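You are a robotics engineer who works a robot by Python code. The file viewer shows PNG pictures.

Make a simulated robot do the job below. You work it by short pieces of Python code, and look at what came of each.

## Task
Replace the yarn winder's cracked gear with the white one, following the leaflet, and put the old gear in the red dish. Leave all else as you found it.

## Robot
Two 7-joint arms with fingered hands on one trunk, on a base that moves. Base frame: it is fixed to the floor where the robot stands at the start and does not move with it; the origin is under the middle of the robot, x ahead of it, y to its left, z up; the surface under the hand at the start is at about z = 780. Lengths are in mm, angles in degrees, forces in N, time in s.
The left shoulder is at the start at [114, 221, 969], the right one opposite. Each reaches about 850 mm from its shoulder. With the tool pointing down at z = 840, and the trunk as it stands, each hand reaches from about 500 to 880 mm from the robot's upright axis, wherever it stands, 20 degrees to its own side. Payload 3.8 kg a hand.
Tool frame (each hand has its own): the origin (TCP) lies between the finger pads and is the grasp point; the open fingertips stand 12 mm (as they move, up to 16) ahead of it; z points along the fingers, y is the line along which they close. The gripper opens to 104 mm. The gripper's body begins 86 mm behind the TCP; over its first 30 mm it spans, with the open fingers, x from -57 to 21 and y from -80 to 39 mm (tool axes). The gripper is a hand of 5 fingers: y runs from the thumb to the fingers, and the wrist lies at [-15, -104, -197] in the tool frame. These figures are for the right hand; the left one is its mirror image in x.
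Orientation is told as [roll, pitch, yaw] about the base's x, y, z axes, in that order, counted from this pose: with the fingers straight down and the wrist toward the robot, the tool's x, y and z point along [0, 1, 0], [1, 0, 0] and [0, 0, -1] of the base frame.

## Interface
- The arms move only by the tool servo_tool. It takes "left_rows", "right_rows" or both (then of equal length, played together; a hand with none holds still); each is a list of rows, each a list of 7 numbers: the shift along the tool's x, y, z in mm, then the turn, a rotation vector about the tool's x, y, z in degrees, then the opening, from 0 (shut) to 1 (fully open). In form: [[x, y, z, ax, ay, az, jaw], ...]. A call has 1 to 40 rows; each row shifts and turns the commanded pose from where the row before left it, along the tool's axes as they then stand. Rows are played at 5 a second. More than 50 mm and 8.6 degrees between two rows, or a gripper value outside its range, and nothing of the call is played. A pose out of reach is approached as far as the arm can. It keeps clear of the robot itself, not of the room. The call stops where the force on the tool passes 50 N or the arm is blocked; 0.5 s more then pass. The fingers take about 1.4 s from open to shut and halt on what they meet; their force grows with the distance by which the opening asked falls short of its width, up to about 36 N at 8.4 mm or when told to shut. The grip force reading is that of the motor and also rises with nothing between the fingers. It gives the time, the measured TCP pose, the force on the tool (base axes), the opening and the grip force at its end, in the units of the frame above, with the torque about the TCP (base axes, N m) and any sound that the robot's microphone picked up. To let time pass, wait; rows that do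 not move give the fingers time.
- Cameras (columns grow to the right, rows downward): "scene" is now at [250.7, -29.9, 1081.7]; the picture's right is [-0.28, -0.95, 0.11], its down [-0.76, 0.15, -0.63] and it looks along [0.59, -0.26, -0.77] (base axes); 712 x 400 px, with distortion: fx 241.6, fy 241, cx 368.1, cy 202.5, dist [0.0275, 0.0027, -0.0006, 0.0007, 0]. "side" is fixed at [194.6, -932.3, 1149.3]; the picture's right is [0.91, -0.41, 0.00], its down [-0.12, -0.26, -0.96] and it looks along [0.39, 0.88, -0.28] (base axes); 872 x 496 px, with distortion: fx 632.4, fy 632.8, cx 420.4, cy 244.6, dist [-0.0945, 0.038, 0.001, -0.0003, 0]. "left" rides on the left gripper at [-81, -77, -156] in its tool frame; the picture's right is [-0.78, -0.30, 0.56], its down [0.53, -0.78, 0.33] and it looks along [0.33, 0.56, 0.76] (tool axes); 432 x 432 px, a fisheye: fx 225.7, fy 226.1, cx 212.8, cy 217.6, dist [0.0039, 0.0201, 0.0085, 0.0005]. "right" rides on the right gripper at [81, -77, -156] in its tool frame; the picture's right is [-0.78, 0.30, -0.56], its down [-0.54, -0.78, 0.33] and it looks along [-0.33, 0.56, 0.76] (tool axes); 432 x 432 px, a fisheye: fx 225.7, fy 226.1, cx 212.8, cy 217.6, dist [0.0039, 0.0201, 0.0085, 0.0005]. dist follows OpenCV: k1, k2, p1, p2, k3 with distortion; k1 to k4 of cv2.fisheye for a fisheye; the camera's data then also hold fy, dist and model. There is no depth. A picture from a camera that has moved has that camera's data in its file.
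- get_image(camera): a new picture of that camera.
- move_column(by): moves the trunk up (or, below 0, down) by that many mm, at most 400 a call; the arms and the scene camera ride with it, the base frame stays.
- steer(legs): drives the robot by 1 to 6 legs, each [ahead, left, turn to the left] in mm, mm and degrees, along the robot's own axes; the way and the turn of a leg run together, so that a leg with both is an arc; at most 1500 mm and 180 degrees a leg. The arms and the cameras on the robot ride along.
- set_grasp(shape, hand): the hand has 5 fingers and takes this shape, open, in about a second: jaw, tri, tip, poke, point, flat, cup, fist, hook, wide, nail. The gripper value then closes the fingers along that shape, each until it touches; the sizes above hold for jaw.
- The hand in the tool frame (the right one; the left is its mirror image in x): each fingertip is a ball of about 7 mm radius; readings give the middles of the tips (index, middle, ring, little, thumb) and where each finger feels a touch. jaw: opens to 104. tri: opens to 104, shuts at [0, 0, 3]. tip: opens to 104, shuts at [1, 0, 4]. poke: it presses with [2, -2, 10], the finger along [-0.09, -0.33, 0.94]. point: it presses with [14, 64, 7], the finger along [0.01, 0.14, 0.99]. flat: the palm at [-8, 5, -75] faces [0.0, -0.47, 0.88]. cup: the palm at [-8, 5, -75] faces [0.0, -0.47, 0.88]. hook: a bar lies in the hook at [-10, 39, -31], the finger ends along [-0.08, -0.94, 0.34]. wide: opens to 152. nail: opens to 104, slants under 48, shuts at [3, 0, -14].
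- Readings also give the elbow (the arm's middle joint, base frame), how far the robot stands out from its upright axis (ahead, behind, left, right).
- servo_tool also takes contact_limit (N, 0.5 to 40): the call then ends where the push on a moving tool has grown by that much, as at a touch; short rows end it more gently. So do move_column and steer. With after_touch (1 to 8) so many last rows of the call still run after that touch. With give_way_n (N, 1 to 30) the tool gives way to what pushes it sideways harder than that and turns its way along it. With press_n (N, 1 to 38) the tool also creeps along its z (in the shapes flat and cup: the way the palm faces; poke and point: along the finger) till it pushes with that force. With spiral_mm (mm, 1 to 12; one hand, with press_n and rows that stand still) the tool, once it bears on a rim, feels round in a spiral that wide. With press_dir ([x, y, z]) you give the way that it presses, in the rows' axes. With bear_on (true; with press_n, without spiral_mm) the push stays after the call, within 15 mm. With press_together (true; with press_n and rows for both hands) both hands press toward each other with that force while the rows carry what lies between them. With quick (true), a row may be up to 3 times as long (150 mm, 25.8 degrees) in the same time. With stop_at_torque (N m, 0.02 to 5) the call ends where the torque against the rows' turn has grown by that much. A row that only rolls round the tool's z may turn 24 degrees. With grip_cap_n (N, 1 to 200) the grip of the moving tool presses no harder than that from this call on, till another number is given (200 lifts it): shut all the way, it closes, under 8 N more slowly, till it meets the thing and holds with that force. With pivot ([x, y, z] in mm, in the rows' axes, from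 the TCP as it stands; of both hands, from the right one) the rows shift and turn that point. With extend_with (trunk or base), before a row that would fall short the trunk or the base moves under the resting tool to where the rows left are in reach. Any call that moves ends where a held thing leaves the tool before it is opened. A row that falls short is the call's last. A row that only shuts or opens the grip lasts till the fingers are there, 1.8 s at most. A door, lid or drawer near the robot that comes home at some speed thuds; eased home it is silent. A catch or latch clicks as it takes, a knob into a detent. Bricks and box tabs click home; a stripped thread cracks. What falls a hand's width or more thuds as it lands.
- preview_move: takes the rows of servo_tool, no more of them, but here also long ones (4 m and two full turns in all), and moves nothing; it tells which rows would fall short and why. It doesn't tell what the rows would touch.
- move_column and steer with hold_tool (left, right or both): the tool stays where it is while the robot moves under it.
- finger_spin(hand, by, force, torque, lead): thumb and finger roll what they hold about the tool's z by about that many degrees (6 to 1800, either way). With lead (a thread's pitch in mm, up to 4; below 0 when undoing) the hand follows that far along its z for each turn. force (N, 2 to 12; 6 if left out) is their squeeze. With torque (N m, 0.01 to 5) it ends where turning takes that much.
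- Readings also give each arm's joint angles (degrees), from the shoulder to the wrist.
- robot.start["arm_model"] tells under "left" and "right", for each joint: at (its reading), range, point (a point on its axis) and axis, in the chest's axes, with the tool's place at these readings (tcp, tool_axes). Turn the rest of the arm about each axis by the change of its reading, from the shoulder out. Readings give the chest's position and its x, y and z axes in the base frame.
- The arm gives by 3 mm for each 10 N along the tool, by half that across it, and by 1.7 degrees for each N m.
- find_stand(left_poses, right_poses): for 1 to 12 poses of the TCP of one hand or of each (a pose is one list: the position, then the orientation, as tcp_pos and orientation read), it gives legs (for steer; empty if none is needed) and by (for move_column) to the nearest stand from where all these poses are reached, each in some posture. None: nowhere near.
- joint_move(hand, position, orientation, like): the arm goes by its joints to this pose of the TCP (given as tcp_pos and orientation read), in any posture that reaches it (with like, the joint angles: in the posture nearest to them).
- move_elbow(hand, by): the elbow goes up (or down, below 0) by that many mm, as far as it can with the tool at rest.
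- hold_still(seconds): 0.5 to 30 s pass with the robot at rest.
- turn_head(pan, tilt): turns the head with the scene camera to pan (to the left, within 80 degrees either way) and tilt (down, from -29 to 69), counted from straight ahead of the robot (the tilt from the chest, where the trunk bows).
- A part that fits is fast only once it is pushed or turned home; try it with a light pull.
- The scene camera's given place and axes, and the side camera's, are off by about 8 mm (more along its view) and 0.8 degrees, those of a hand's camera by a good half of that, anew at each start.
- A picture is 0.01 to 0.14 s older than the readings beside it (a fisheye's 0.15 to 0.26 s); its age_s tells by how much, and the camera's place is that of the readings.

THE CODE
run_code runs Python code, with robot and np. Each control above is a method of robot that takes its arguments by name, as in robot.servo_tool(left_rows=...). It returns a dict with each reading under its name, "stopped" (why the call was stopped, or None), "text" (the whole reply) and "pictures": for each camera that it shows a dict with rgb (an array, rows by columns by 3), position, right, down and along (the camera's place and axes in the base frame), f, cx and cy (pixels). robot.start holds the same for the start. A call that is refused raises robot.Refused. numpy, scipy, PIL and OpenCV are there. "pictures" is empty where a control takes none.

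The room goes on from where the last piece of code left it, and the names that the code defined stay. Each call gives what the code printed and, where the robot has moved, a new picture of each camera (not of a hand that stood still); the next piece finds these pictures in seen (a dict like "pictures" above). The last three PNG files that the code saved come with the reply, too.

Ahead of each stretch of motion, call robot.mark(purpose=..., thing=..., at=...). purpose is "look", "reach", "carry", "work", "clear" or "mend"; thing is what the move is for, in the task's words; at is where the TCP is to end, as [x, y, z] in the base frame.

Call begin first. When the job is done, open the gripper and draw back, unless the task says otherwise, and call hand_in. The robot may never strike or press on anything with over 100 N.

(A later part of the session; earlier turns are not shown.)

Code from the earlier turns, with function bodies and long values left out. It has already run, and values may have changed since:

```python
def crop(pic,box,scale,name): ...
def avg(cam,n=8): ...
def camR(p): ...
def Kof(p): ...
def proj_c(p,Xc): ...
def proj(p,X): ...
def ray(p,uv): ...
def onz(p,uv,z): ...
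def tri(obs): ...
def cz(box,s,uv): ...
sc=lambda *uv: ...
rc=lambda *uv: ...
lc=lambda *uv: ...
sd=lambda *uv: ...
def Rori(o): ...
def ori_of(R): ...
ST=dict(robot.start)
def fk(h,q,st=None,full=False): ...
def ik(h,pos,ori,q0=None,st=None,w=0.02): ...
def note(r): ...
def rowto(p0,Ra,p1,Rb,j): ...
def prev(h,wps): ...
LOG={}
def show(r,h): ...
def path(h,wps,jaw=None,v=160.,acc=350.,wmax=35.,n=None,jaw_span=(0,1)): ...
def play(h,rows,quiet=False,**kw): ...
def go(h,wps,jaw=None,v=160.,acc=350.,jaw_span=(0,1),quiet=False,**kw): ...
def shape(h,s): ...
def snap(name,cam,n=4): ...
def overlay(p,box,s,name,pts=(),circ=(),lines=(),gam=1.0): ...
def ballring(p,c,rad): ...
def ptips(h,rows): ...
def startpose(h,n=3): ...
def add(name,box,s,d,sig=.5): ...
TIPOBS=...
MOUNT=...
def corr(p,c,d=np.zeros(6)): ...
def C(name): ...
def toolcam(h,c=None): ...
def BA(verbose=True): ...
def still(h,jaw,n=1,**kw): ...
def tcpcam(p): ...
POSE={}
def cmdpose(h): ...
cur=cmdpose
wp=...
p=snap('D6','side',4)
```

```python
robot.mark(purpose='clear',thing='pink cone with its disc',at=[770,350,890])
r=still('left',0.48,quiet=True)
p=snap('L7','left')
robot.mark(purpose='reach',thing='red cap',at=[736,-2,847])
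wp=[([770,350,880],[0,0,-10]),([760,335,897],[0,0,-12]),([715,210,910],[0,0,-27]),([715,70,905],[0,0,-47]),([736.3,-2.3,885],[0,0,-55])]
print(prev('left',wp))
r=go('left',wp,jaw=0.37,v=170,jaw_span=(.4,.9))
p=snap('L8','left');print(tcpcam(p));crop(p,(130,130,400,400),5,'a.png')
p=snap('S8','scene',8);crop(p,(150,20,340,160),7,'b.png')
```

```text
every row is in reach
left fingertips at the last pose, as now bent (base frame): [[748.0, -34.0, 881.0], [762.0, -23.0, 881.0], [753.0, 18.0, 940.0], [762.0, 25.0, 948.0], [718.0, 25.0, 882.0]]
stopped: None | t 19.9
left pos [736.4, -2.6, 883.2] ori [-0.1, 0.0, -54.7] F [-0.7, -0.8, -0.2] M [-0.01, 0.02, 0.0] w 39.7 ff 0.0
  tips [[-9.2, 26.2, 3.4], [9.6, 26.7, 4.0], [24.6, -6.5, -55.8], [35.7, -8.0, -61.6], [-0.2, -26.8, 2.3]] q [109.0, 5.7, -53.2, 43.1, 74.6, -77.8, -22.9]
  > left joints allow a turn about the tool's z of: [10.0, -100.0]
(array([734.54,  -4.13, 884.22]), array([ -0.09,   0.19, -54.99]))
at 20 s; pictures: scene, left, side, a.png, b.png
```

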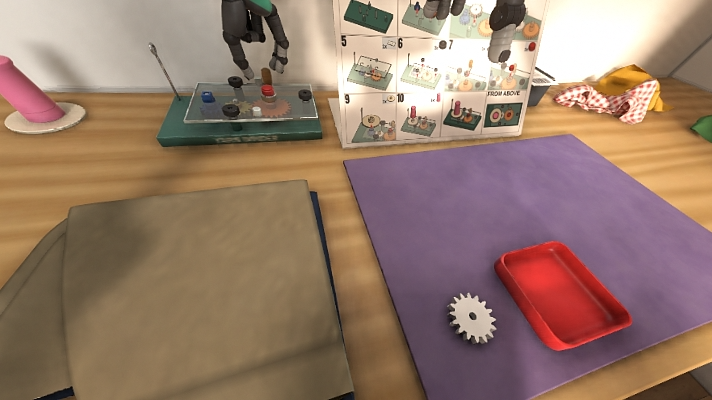

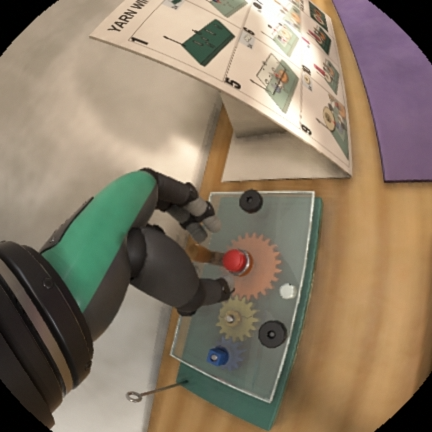

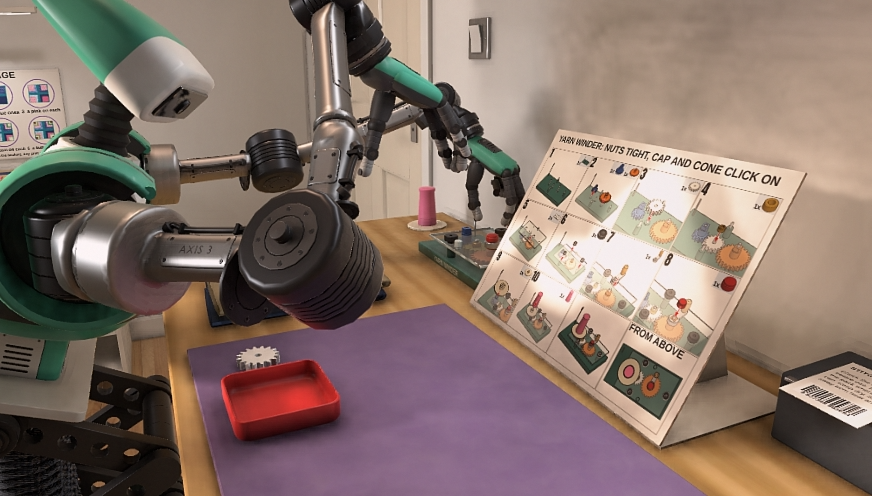

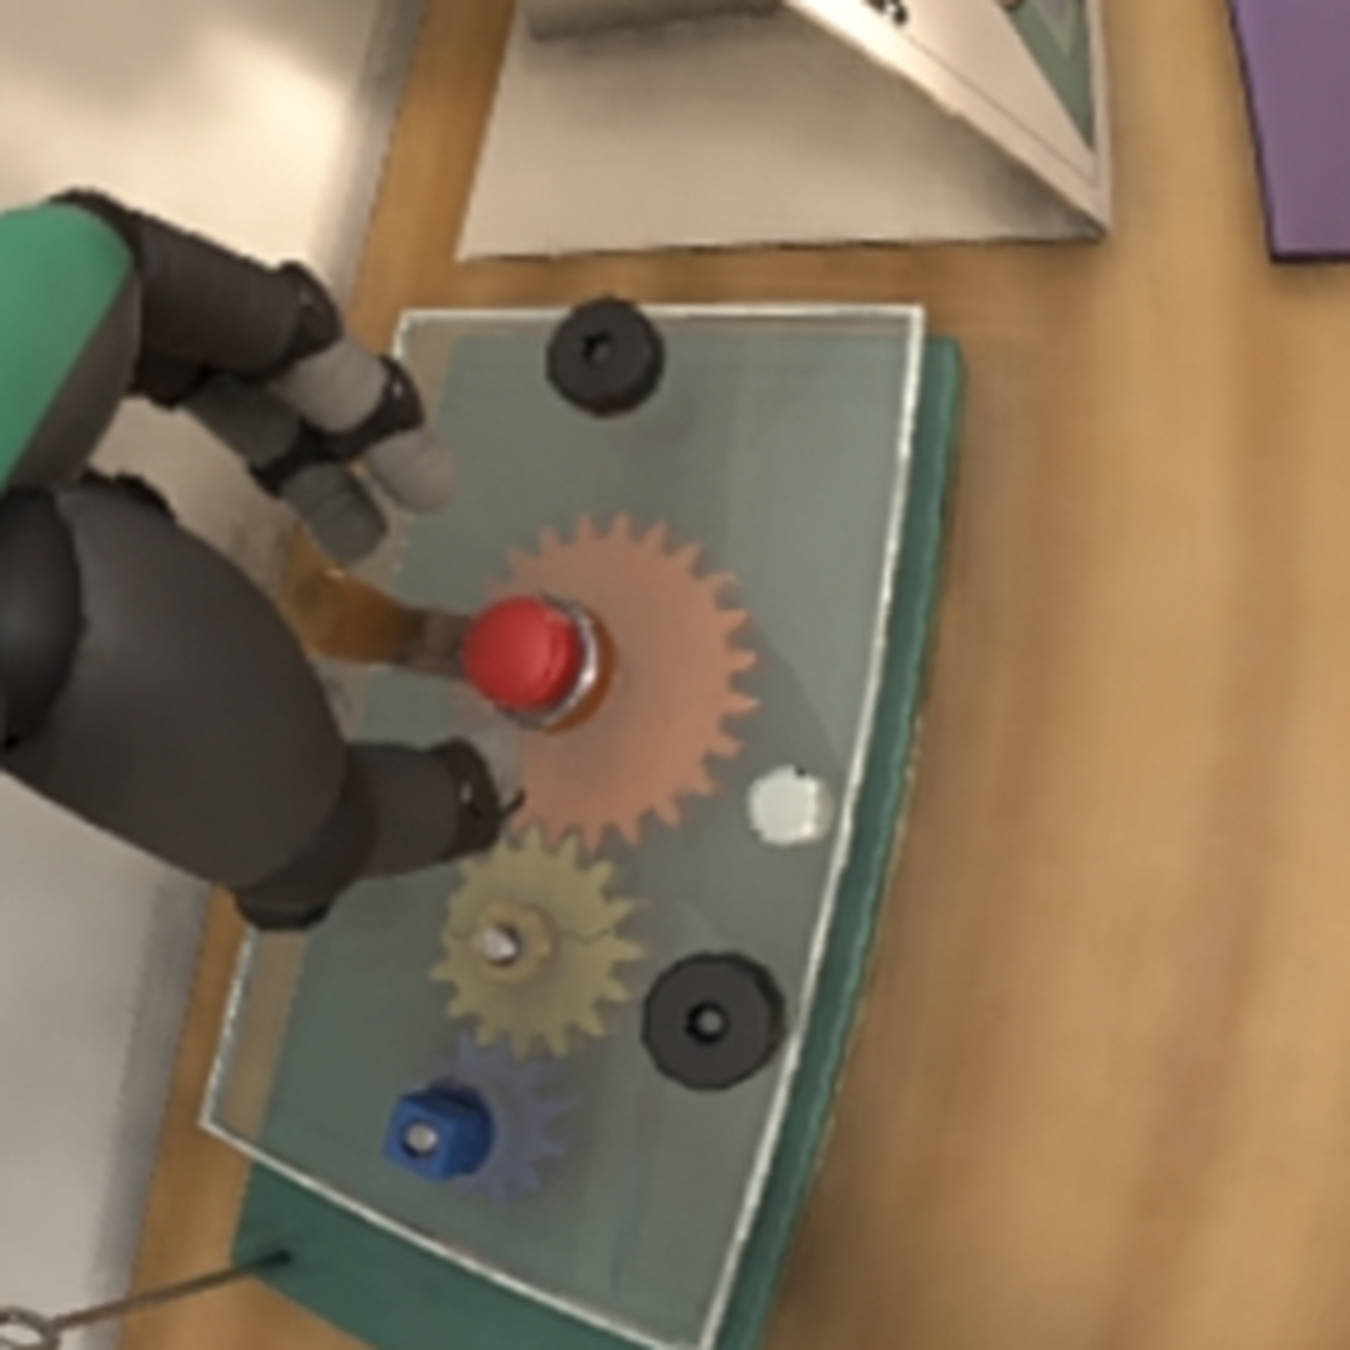

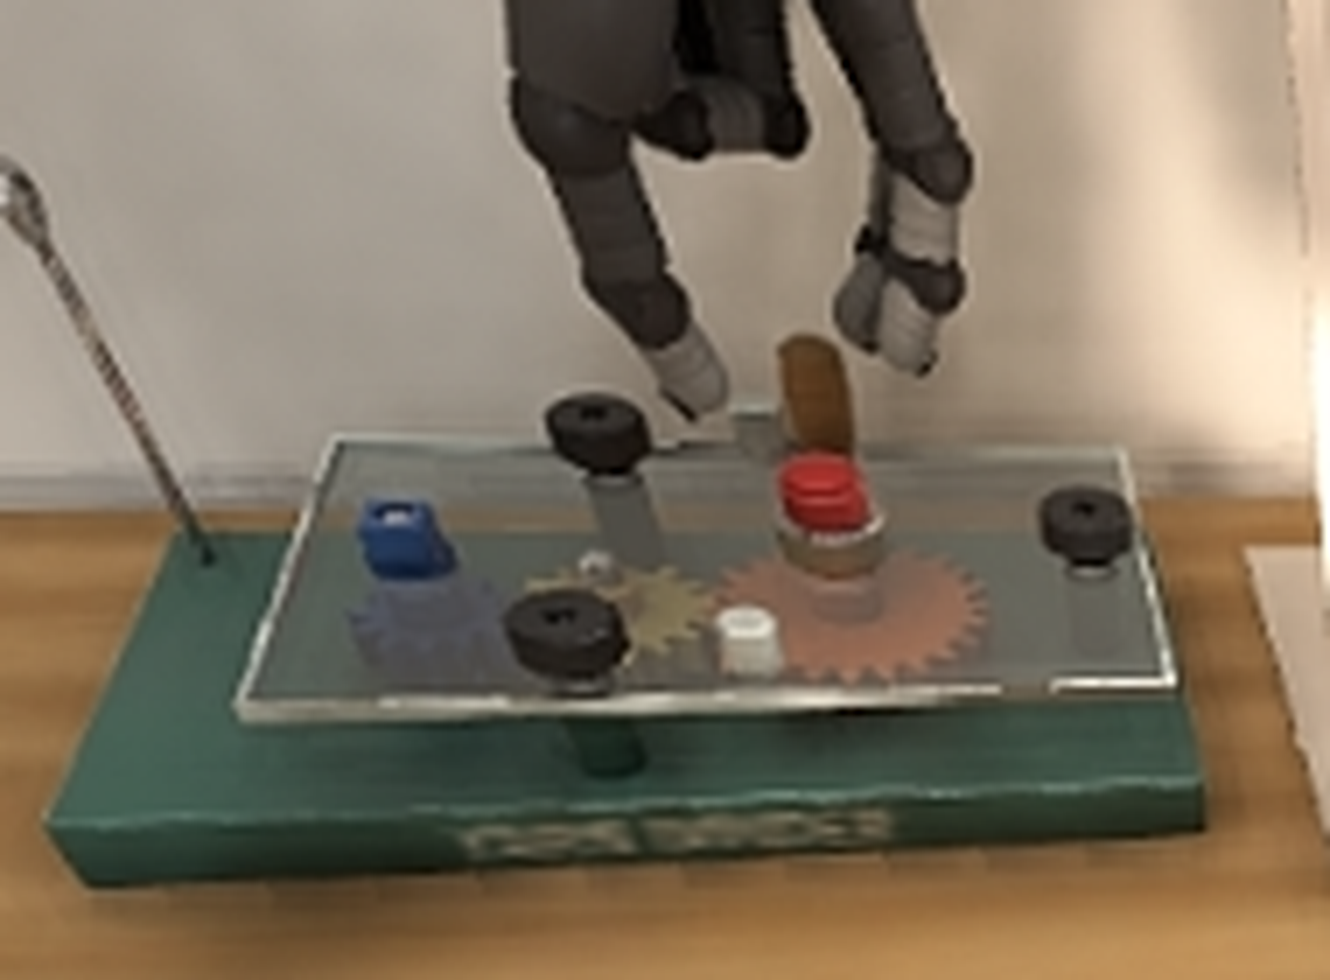

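```python
def fuse(p,cmd):
    h=p['cam'];st=p['st'];t,Rm=MOUNT[h]
    if 'raw' not in p: p['raw']=tcpcam(p)
    pos=.5*cmd[0]+.25*p['raw'][0]+.25*np.array(st[h+'_tcp_pos'])
    o=.4*ori_of(cmd[1])+.3*p['raw'][1]+.3*np.array(st[h+'_orientation'])
    R=Rori(o);p['tool']=(pos,R);p['cmd']=cmd;p['position']=pos+R@t;p['right'],p['down'],p['along']=(R@Rm).T
def snap(name,cam,n=4):
    p=avg(cam,n);p['st']=dict(ST);p['cam']=cam;LOG[name]=p
    if cam in('left','right'):
        fuse(p,cur(cam));print(name,'cmd',p['cmd'][0],ori_of(p['cmd'][1]),'cam-says',p['raw'][0])
    return p
fuse(LOG['L8'],cur('left'));fuse(LOG['L3'],POSE['cone']);fuse(LOG['L2'],(np.array([743.35,99.88,941.67]),Rori([-.17,-.29,-19.8])))
add('L8',(130,130),5,dict(cap=(513,652,.8),nutF=(706,1021),nutR=(597,349),knobF=(782,804),covBR=(402,317),covFR=(921,311),covBL=(205,1124),baseFR=(961,343,.8),stand=(459,260),leafBL=(1111,236),matTL=(1272,258),pinI=(497,941),pinBlue=(418,1136)))
add('L3',(130,130),5,dict(cap=(891,312,.8),handle=(735,194),nutF=(889,713),nutB=(566,406),nutR=(1076,104),knobF=(1051,568),knobB=(662,262),covFL=(705,1003),baseFL=(607,1123,.8)))
add('S8',(150,20),7,dict(cap=(818,473,.8),nutF=(558,611),nutB=(594,413),nutR=(1086,506),knobF=(746,620),covBR=(1122,451),covFR=(1173,681),covBL=(333,440),covFL=(240,706),baseFL=(48,822,.8),stand=(1246,547),pinI=(597,560),pinBlue=(398,513)))
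L8t=LOG['L8']['st']['left_fingertips']
TIPOBS+=[('left',L8t[0],cz((130,130),5,(418,475)),1.2),('left',L8t[1],cz((130,130),5,(348,527)),1.2)]
BA()
```

```text
cost 31.56354485951554 n 188
left [ 0.5   4.87 -0.   -0.08  0.23 -0.3 ]
right [ 2.84  3.65 -1.53 -0.35  0.11  0.18]
scene [ 1.83 -1.22  8.14  0.57 -0.15 -0.16]
side [-2.55  2.68  0.09  0.13 -0.36  0.5 ]
0left [-0.15  0.08  0.04 -0.    0.01  0.  ] rms 0.32
0right [-0.07 -0.09  0.04 -0.    0.   -0.01] rms 0.42
0scene [-0.02  0.06 -0.04  0.01 -0.    0.01] rms 0.46
0side [-0.03  0.   -0.02  0.    0.01  0.  ] rms 0.47
L1 [-0.29 -0.14  0.03 -0.02  0.02 -0.02] rms 0.31
L2 [ 0.4  -0.28 -0.4  -0.   -0.    0.02] rms 0.46
L3 [ 0.66 -0.14  0.23 -0.   -0.05 -0.02] rms 0.33
L8 [-0.45  0.77 -0.17  0.02  0.03  0.01] rms 0.35
S8 [ 0.04 -0.09  0.03 -0.01 -0.   -0.  ] rms 0.31
baseFL [672.48 175.22 799.82] [1.53 1.05 2.11]
baseFR [664.35 -89.73 799.02] [1.53 1.21 2.22]
cap [735.06  -3.1  850.45] [1.42 0.81 1.78]
conetop [738.23  98.09 918.02] [1.49 0.8  1.73]
covBL [805.38 123.98 827.4 ] [2.69 1.53 2.69]
covBR [799.65 -87.73 827.62] [1.76 1.1  1.79]
covFL [674.22 127.08 827.73] [1.3  0.84 1.78]
covFR [667.96 -83.75 827.78] [1.35 1.05 1.76]
handle [774.14  -3.91 865.04] [1.74 0.92 2.04]
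knobB [794.05  13.95 842.06] [1.64 0.87 1.79]
knobF [679.62  17.05 842.05] [1.26 0.76 1.78]
leafBL [ 628.68 -124.14  783.64] [1.35 1.32 1.91]
leafBR [ 617.63 -542.67  782.95] [2.9  3.41 2.75]
leafTL [ 777.37 -129.15 1043.47] [3.14 1.95 1.96]
matTL [ 588.99 -116.65  784.7 ] [1.31 1.27 1.84]
nutB [788.93  54.72 841.95] [1.59 0.83 1.75]
nutF [685.57  57.77 841.9 ] [1.25 0.73 1.73]
nutR [733.8  -70.29 841.88] [1.46 0.97 1.74]
pinBlue [739.22  97.88 839.61] [1.81 1.13 2.27]
pinI [738.22  55.67 827.36] [1.76 0.95 2.28]
stand [ 820.13 -128.83  783.71] [2.   1.51 2.13]
white [ 290.99 -199.07  798.6 ] [1.87 2.3  2.74]
tip left [-1.32 -0.44]
tip left [-0.   -0.95]
tip left [-1.43  2.62]
tip left [0.9  0.57]
tip left [-0.67  0.38]
at 20 s; pictures: scene, side
```

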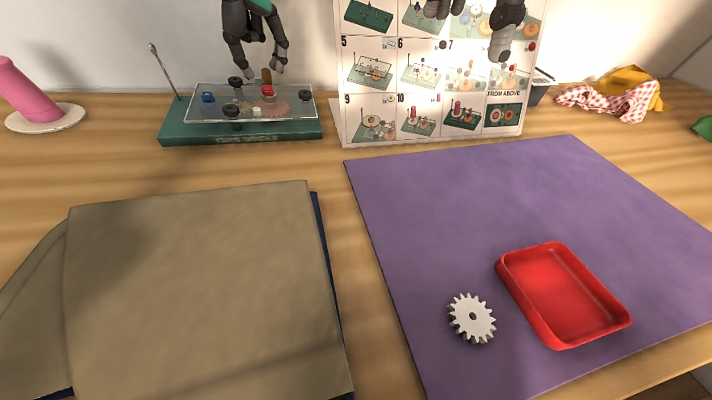

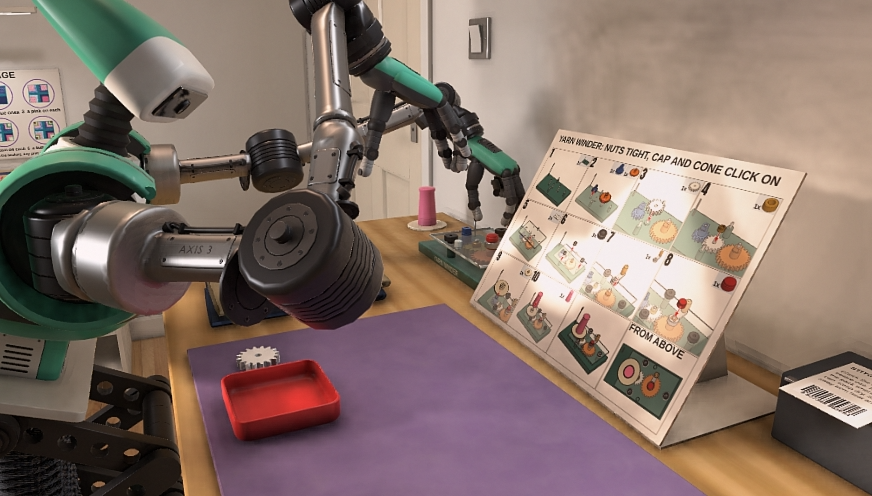

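```python
r=go('left',[([735.8,-2.7,848],[0,0,-55])],jaw=0.31,v=70,quiet=True)
r=still('left',0.0,grip_cap_n=22)
p=snap('L9','left');POSE['cap']=p['cmd'];crop(p,(150,170,330,350),6,'a.png')
p=snap('S9','scene',6);crop(p,(200,50,330,130),9,'b.png')
```

```text
stopped: None | t 22.3
left pos [734.5, -2.9, 847.0] ori [-0.1, -0.1, -54.7] F [0.5, 0.1, 0.7] M [0.02, 0.01, -0.02] w 22.1 ff 5.3
  tips [[-9.5, 16.1, 4.3], [8.8, 20.8, 4.2], [25.0, -7.4, -54.8], [35.7, -8.0, -61.6], [0.5, -19.0, 3.1]] q [104.9, 7.9, -55.6, 46.8, 75.1, -74.3, -22.4]
  > left_mean force: [-0.04, -0.2, 0.49]
  > left_touch: [[-5.5, 12.5, 8.3], -, -, -, -]
  > right_mean force: [-0.03, 0.05, 0.21]
  > left joints allow a turn about the tool's z of: [10.0, -100.0]
L9 cmd [735.75  -2.75 848.  ] [ -0.     0.02 -55.01] cam-says [735.66  -1.15 846.88]
at 22 s; pictures: scene, left, side, a.png, b.png
```

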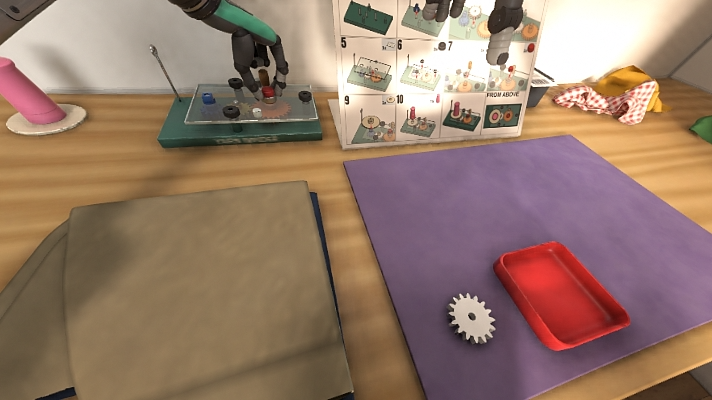

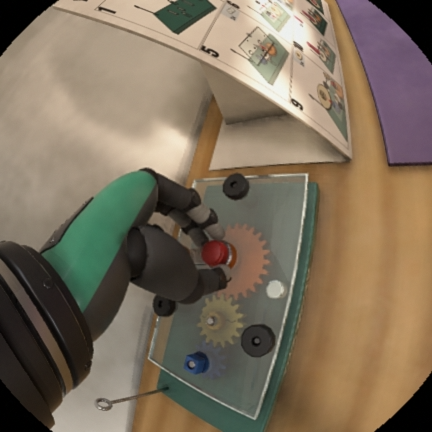

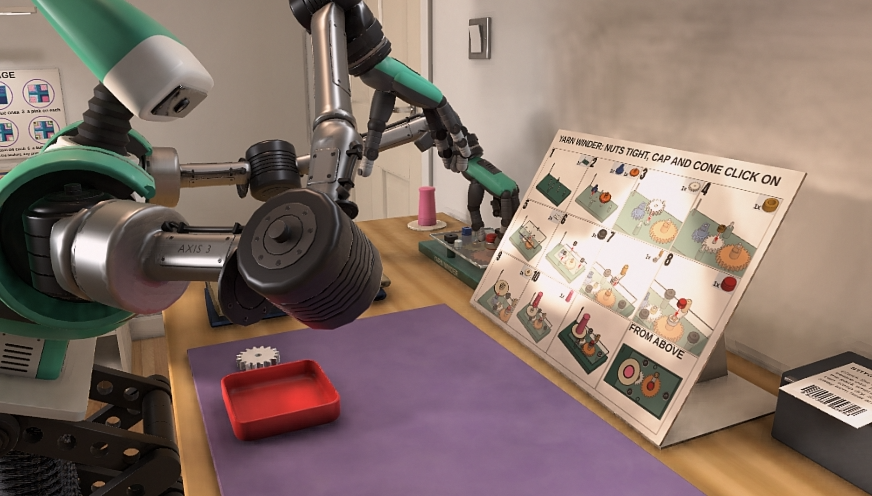

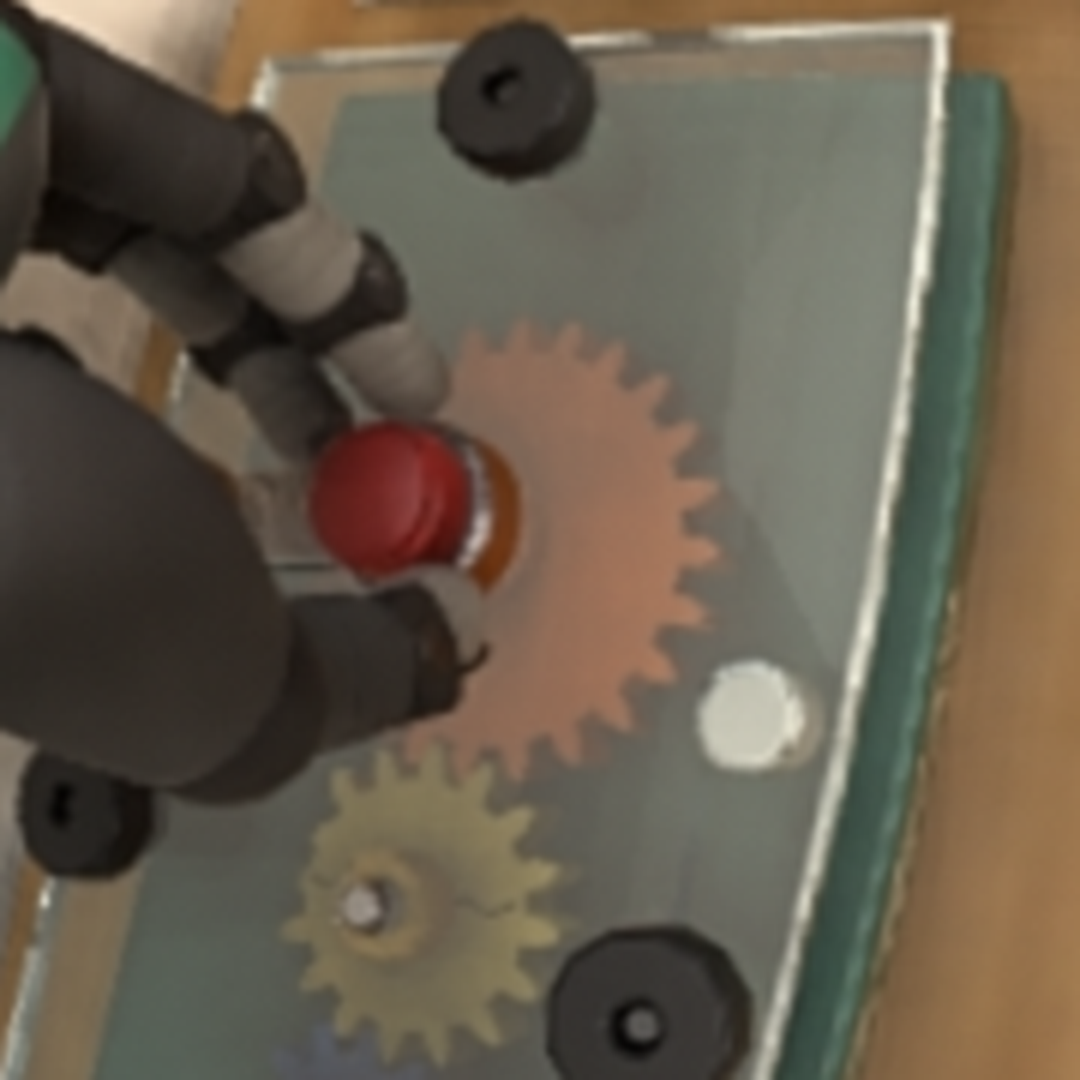

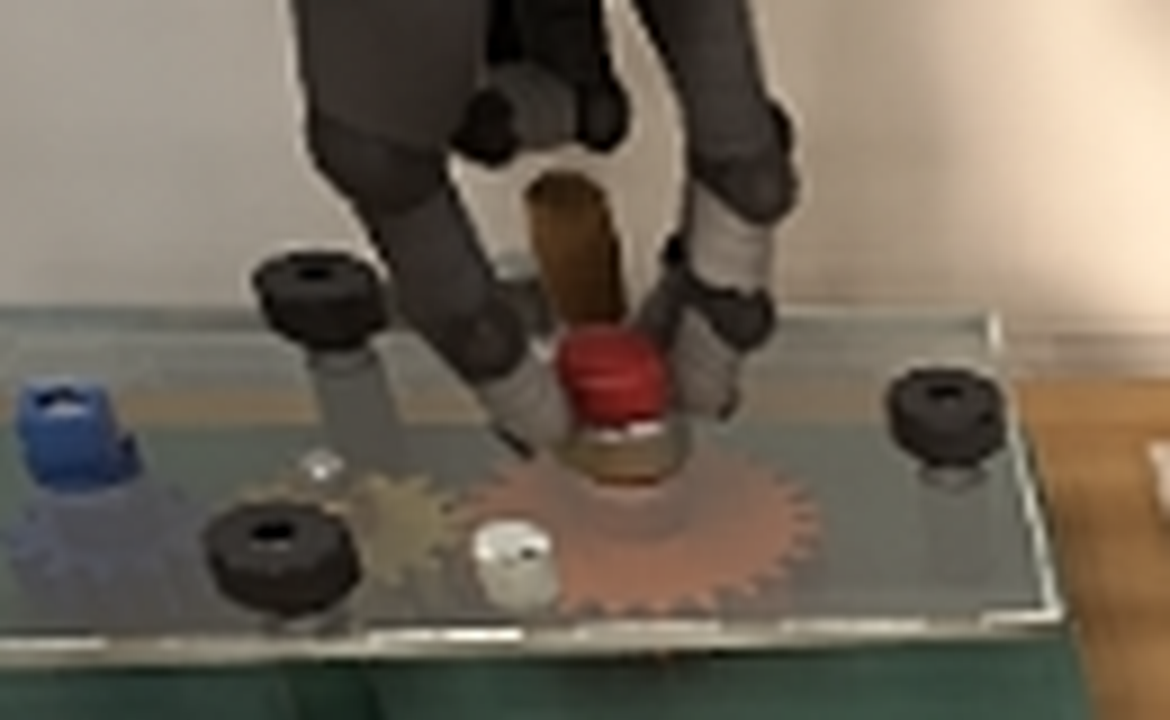

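```python
p0,Ra=cur('left');print((ptips('left',[[0,0,0,0,0,0,0]])-p0)@Ra)
r=play('left',[[0,0,-2.5,0,0,0,0.26],[0,0,0,0,0,0,0.0],[0,0,0,0,0,0,0.0],[0,0,0,0,0,0,0.0],[0,0,0,0,0,0,0.0]])
p=snap('L9','left');POSE['cap']=p['cmd'];crop(p,(150,170,330,350),6,'a.png')
p=snap('S9','scene',6);crop(p,(200,50,330,130),9,'b.png')
```

```text
[[ -8.62  16.24   3.99]
 [  8.75  21.08   3.99]
 [ 24.63  -6.88 -55.  ]
 [ 36.02  -7.46 -62.  ]
 [  0.23 -19.07   3.01]]
stopped: None | t 23.7
left pos [733.3, -3.4, 848.3] ori [-0.1, -0.1, -54.9] F [-5.8, -0.3, -0.2] M [-0.03, -0.06, -0.01] w 14.9 ff 22.3
  tips [[-8.3, 13.1, 4.1], [9.4, 15.9, 2.7], [24.1, -6.9, -64.3], [36.0, -6.1, -68.8], [-1.2, -13.3, 2.3]] q [104.8, 8.0, -55.6, 47.3, 75.1, -74.5, -22.1]
  > left_mean force: [-4.15, -0.3, -0.02]
  > left_touch: [[-4.8, 10.3, 4.3], [5.3, 13.4, 8.9], -, -, [1.0, -9.9, 2.4]]
  > right_mean force: [-0.23, 0.04, -0.02]
  > left joints allow a turn about the tool's z of: [10.0, -100.0]
L9 cmd [735.75  -2.8  850.  ] [ -0.01   0.   -55.  ] cam-says [733.79  -3.4  848.43]
at 24 s; pictures: scene, left, side, a.png, b.png
```

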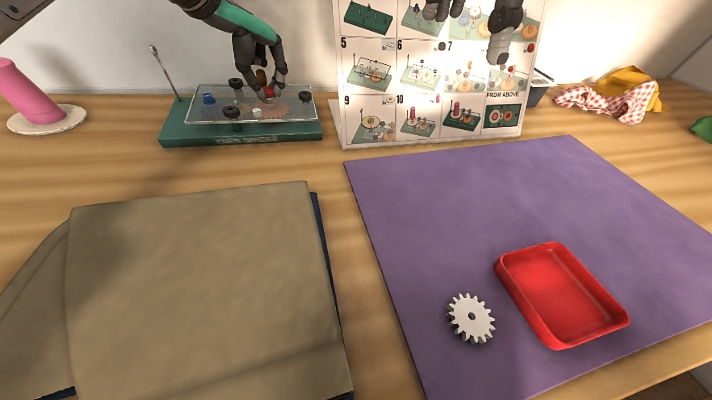

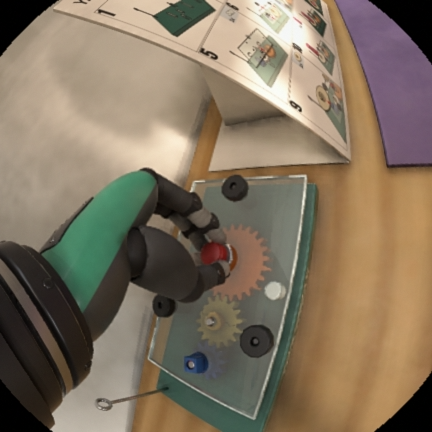

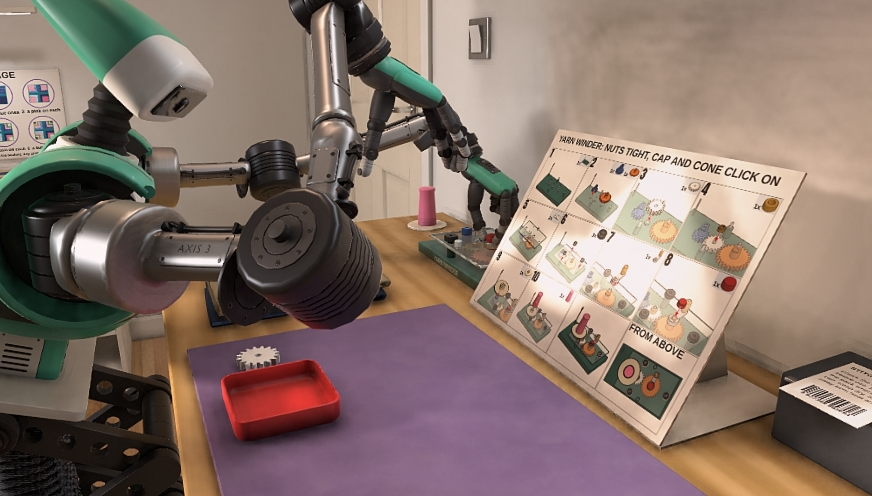

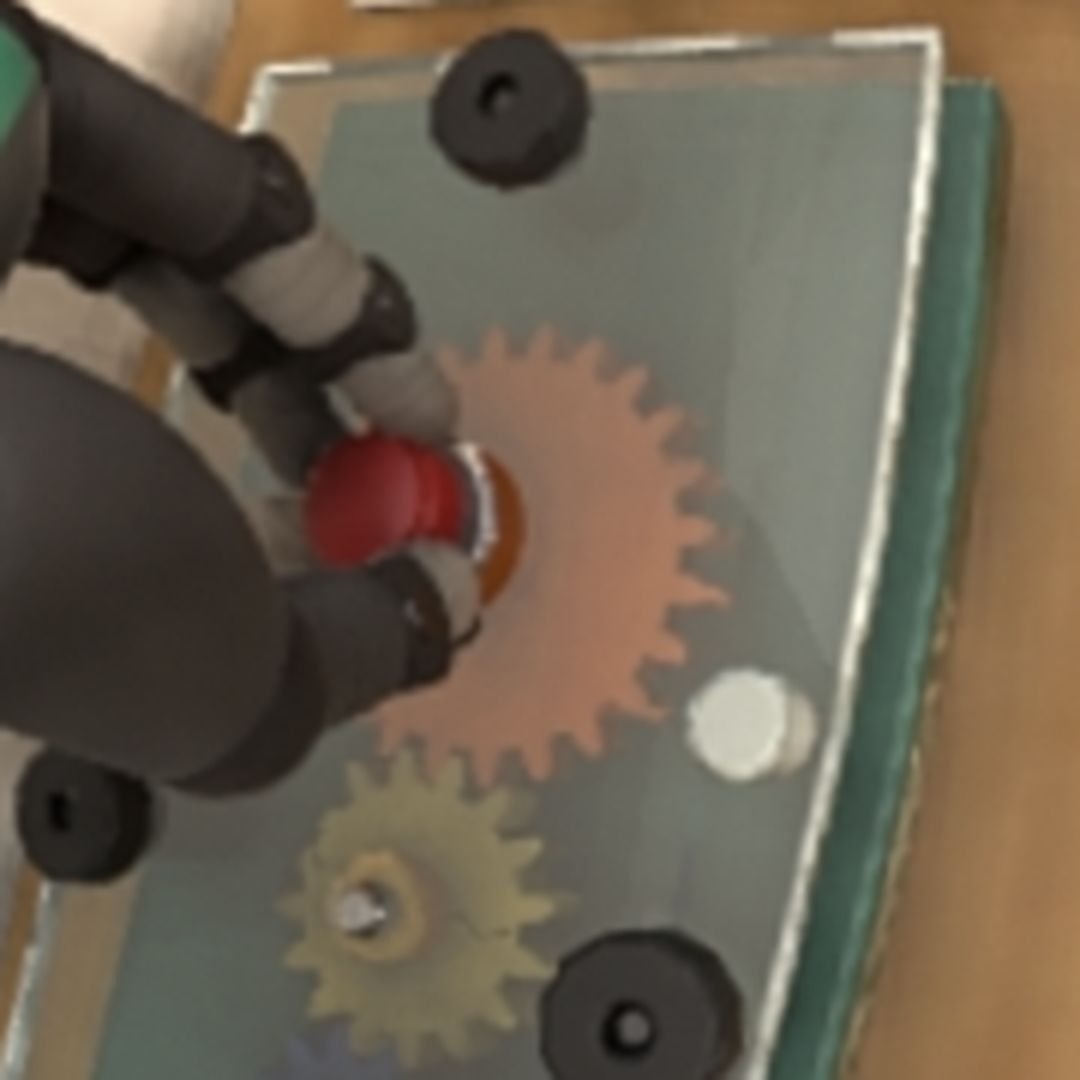

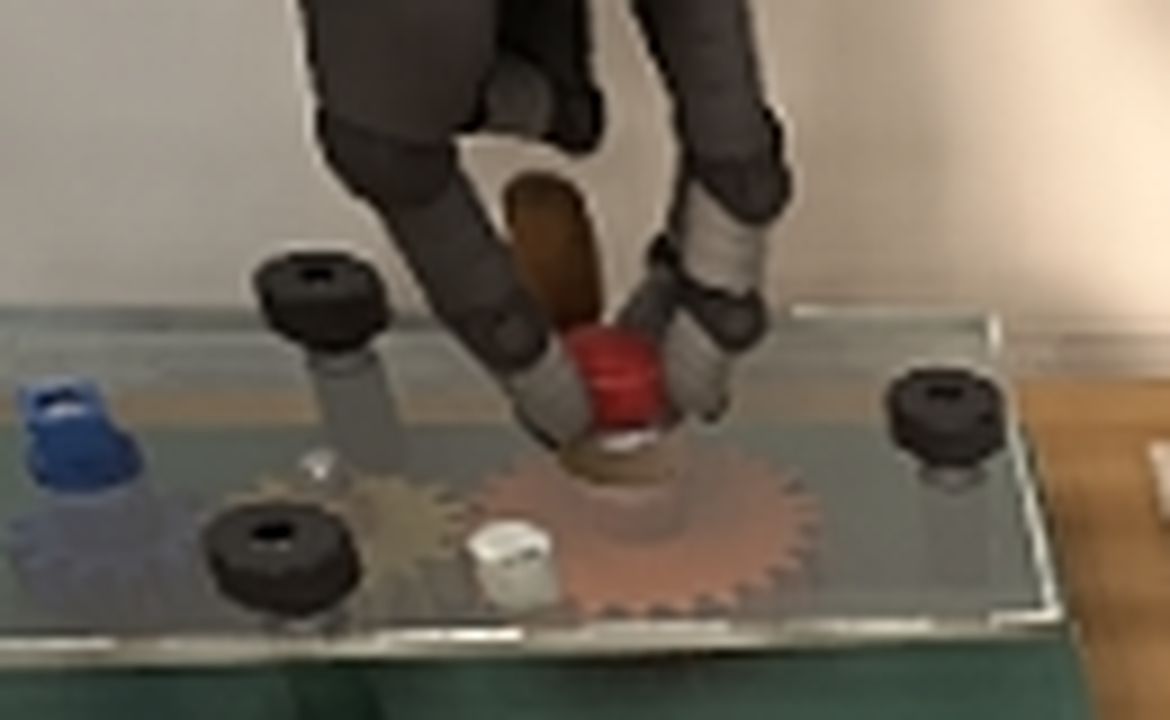

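```python
robot.mark(purpose='work',thing='red cap',at=[736,-3,864])
r=play('left',[[-0.5,-0.2,-2,0,0,0,0]]*2+[[0,0,-2,0,0,0,0]]*5,contact_limit=28)
p=snap('L10','left');crop(p,(150,170,330,350),6,'a.png')
p=snap('S10','scene',6);crop(p,(200,50,330,130),9,'b.png')
```

```text
stopped: None | t 25.5
left pos [735.3, -2.5, 863.1] ori [-0.1, 0.0, -54.8] F [-0.1, -0.1, -0.1] M [-0.02, 0.02, -0.03] w 14.2 ff 21.9
  tips [[-7.7, 10.9, 3.9], [9.4, 15.9, 2.7], [25.1, -3.8, -66.0], [36.9, -6.0, -69.4], [1.0, -12.9, 1.8]] q [106.6, 7.2, -55.0, 45.6, 75.2, -75.7, -22.3]
  > left_touch: [[-3.9, 9.1, 3.1], [9.4, 12.0, 3.2], -, -, [1.6, -7.4, 2.5]]
  > left joints allow a turn about the tool's z of: [10.0, -100.0]
  > heard: pop
L10 cmd [734.7  -3.  864. ] [ -0.     0.01 -55.01] cam-says [735.68  -3.61 861.45]
at 25 s; pictures: scene, left, side, a.png, b.png
```

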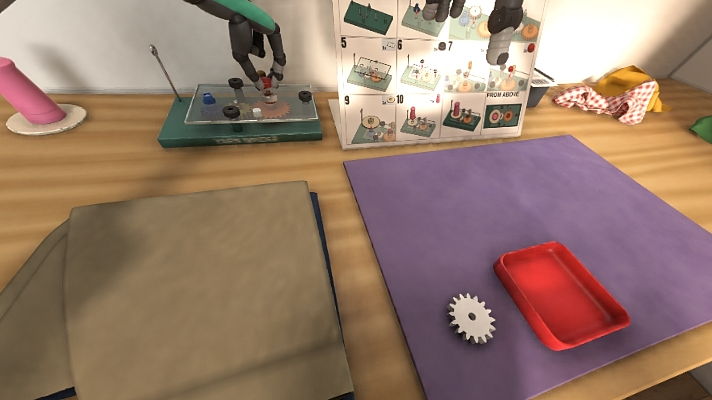

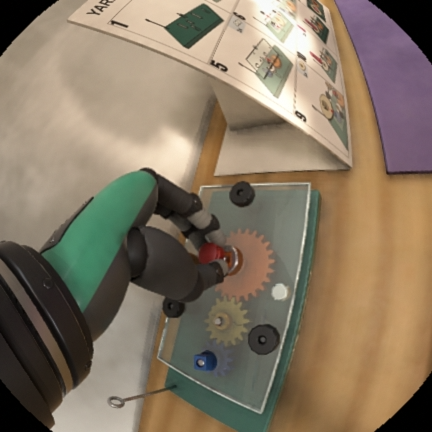

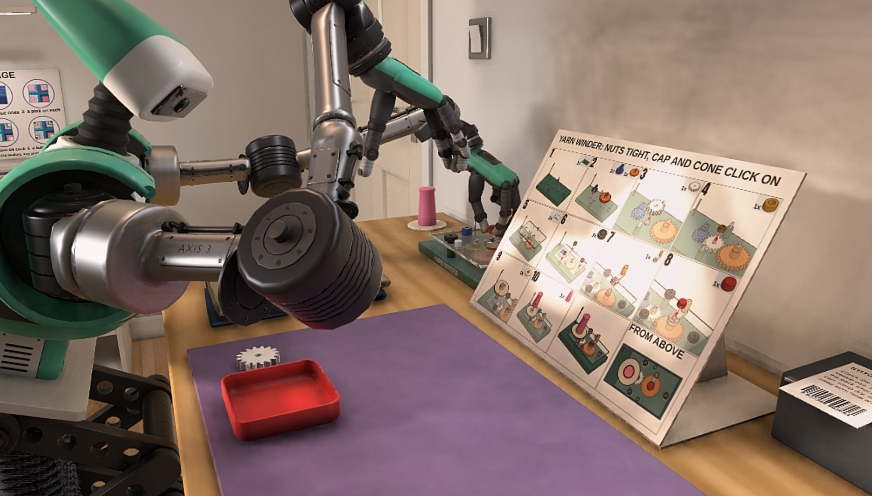

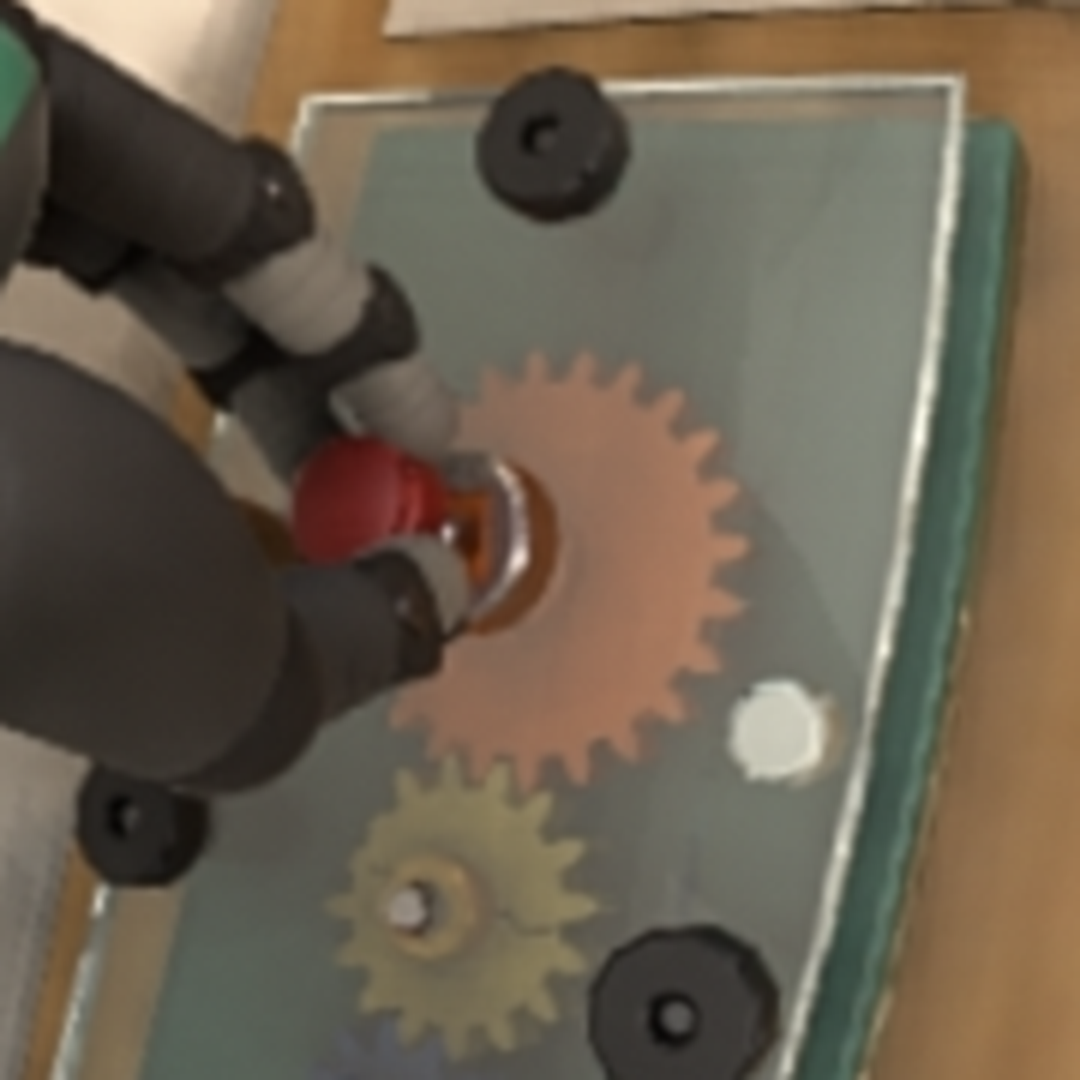

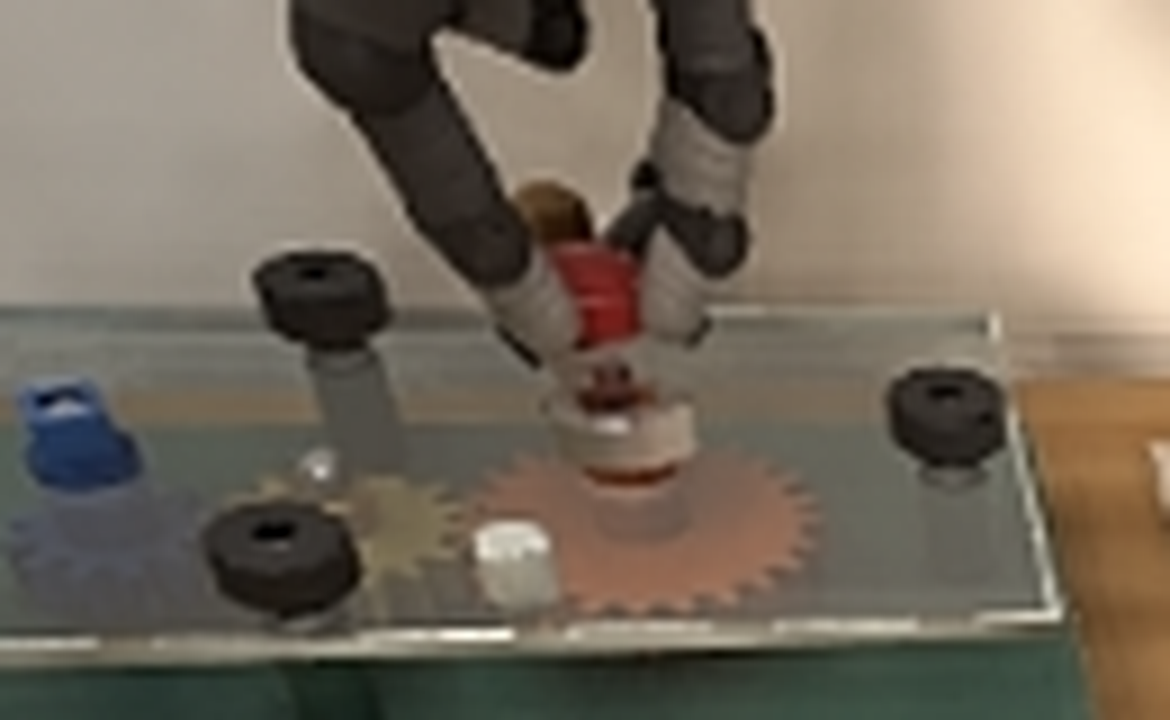

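```python
robot.mark(purpose='carry',thing='red cap',at=[600,-40,791])
r=go('left',[([730,-4,876],[0,0,-55]),([670,-22,876],[0,0,-53]),([610,-38,830],[0,0,-50]),([600,-40,800],[0,0,-50])],v=140,quiet=True)
p=snap('L11','left');crop(p,(100,130,380,400),5,'a.png')
p=snap('S11','scene',6);crop(p,(200,50,330,130),9,'b.png')
r=play('left',[[0,0,2,0,0,0,0]]*2+[[0,0,1.2,0,0,0,0]]*8,contact_limit=2.5)
p=snap('L12','left');POSE['cappark']=p['cmd']
p=snap('S12','scene',6);crop(p,(230,90,360,190),9,'c.png')
```

```text
L11 cmd [600.   -39.95 800.  ] [  0.01   0.01 -50.  ] cam-says [601.27 -39.99 798.26]
stopped: stopped in row 8 (left hand): the force on the tool changed by as much as was asked; the commanded pose now lies on the row's line, as far along as the tool got | t 29.8
left pos [601.1, -40.1, 791.6] ori [-0.2, -0.2, -50.0] F [-0.9, -0.5, 1.5] M [0.0, -0.02, -0.02] w 14.2 ff 21.8
  tips [[-7.4, 10.4, 3.2], [8.4, 15.8, 2.9], [25.1, -3.8, -66.0], [36.9, -6.0, -69.4], [1.0, -12.9, 1.8]] q [90.6, 23.6, -61.1, 94.8, 63.4, -74.2, 12.5]
  > left_touch: [[-4.2, 9.2, 4.4], [8.0, 12.8, 3.5], -, -, [1.6, -7.5, 2.1]]
  > left joints allow a turn about the tool's z of: [90.0, -150.0]
  > stopped in row 8 (left hand): the force on the tool changed by as much as was asked; the commanded pose now lies on the row's line, as far along as the tool got
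L12 cmd [600.   -39.95 792.  ] [  0.01   0.01 -50.  ] cam-says [600.31 -38.92 789.72]
at 30 s; pictures: scene, left, side, a.png, b.png, c.png
```

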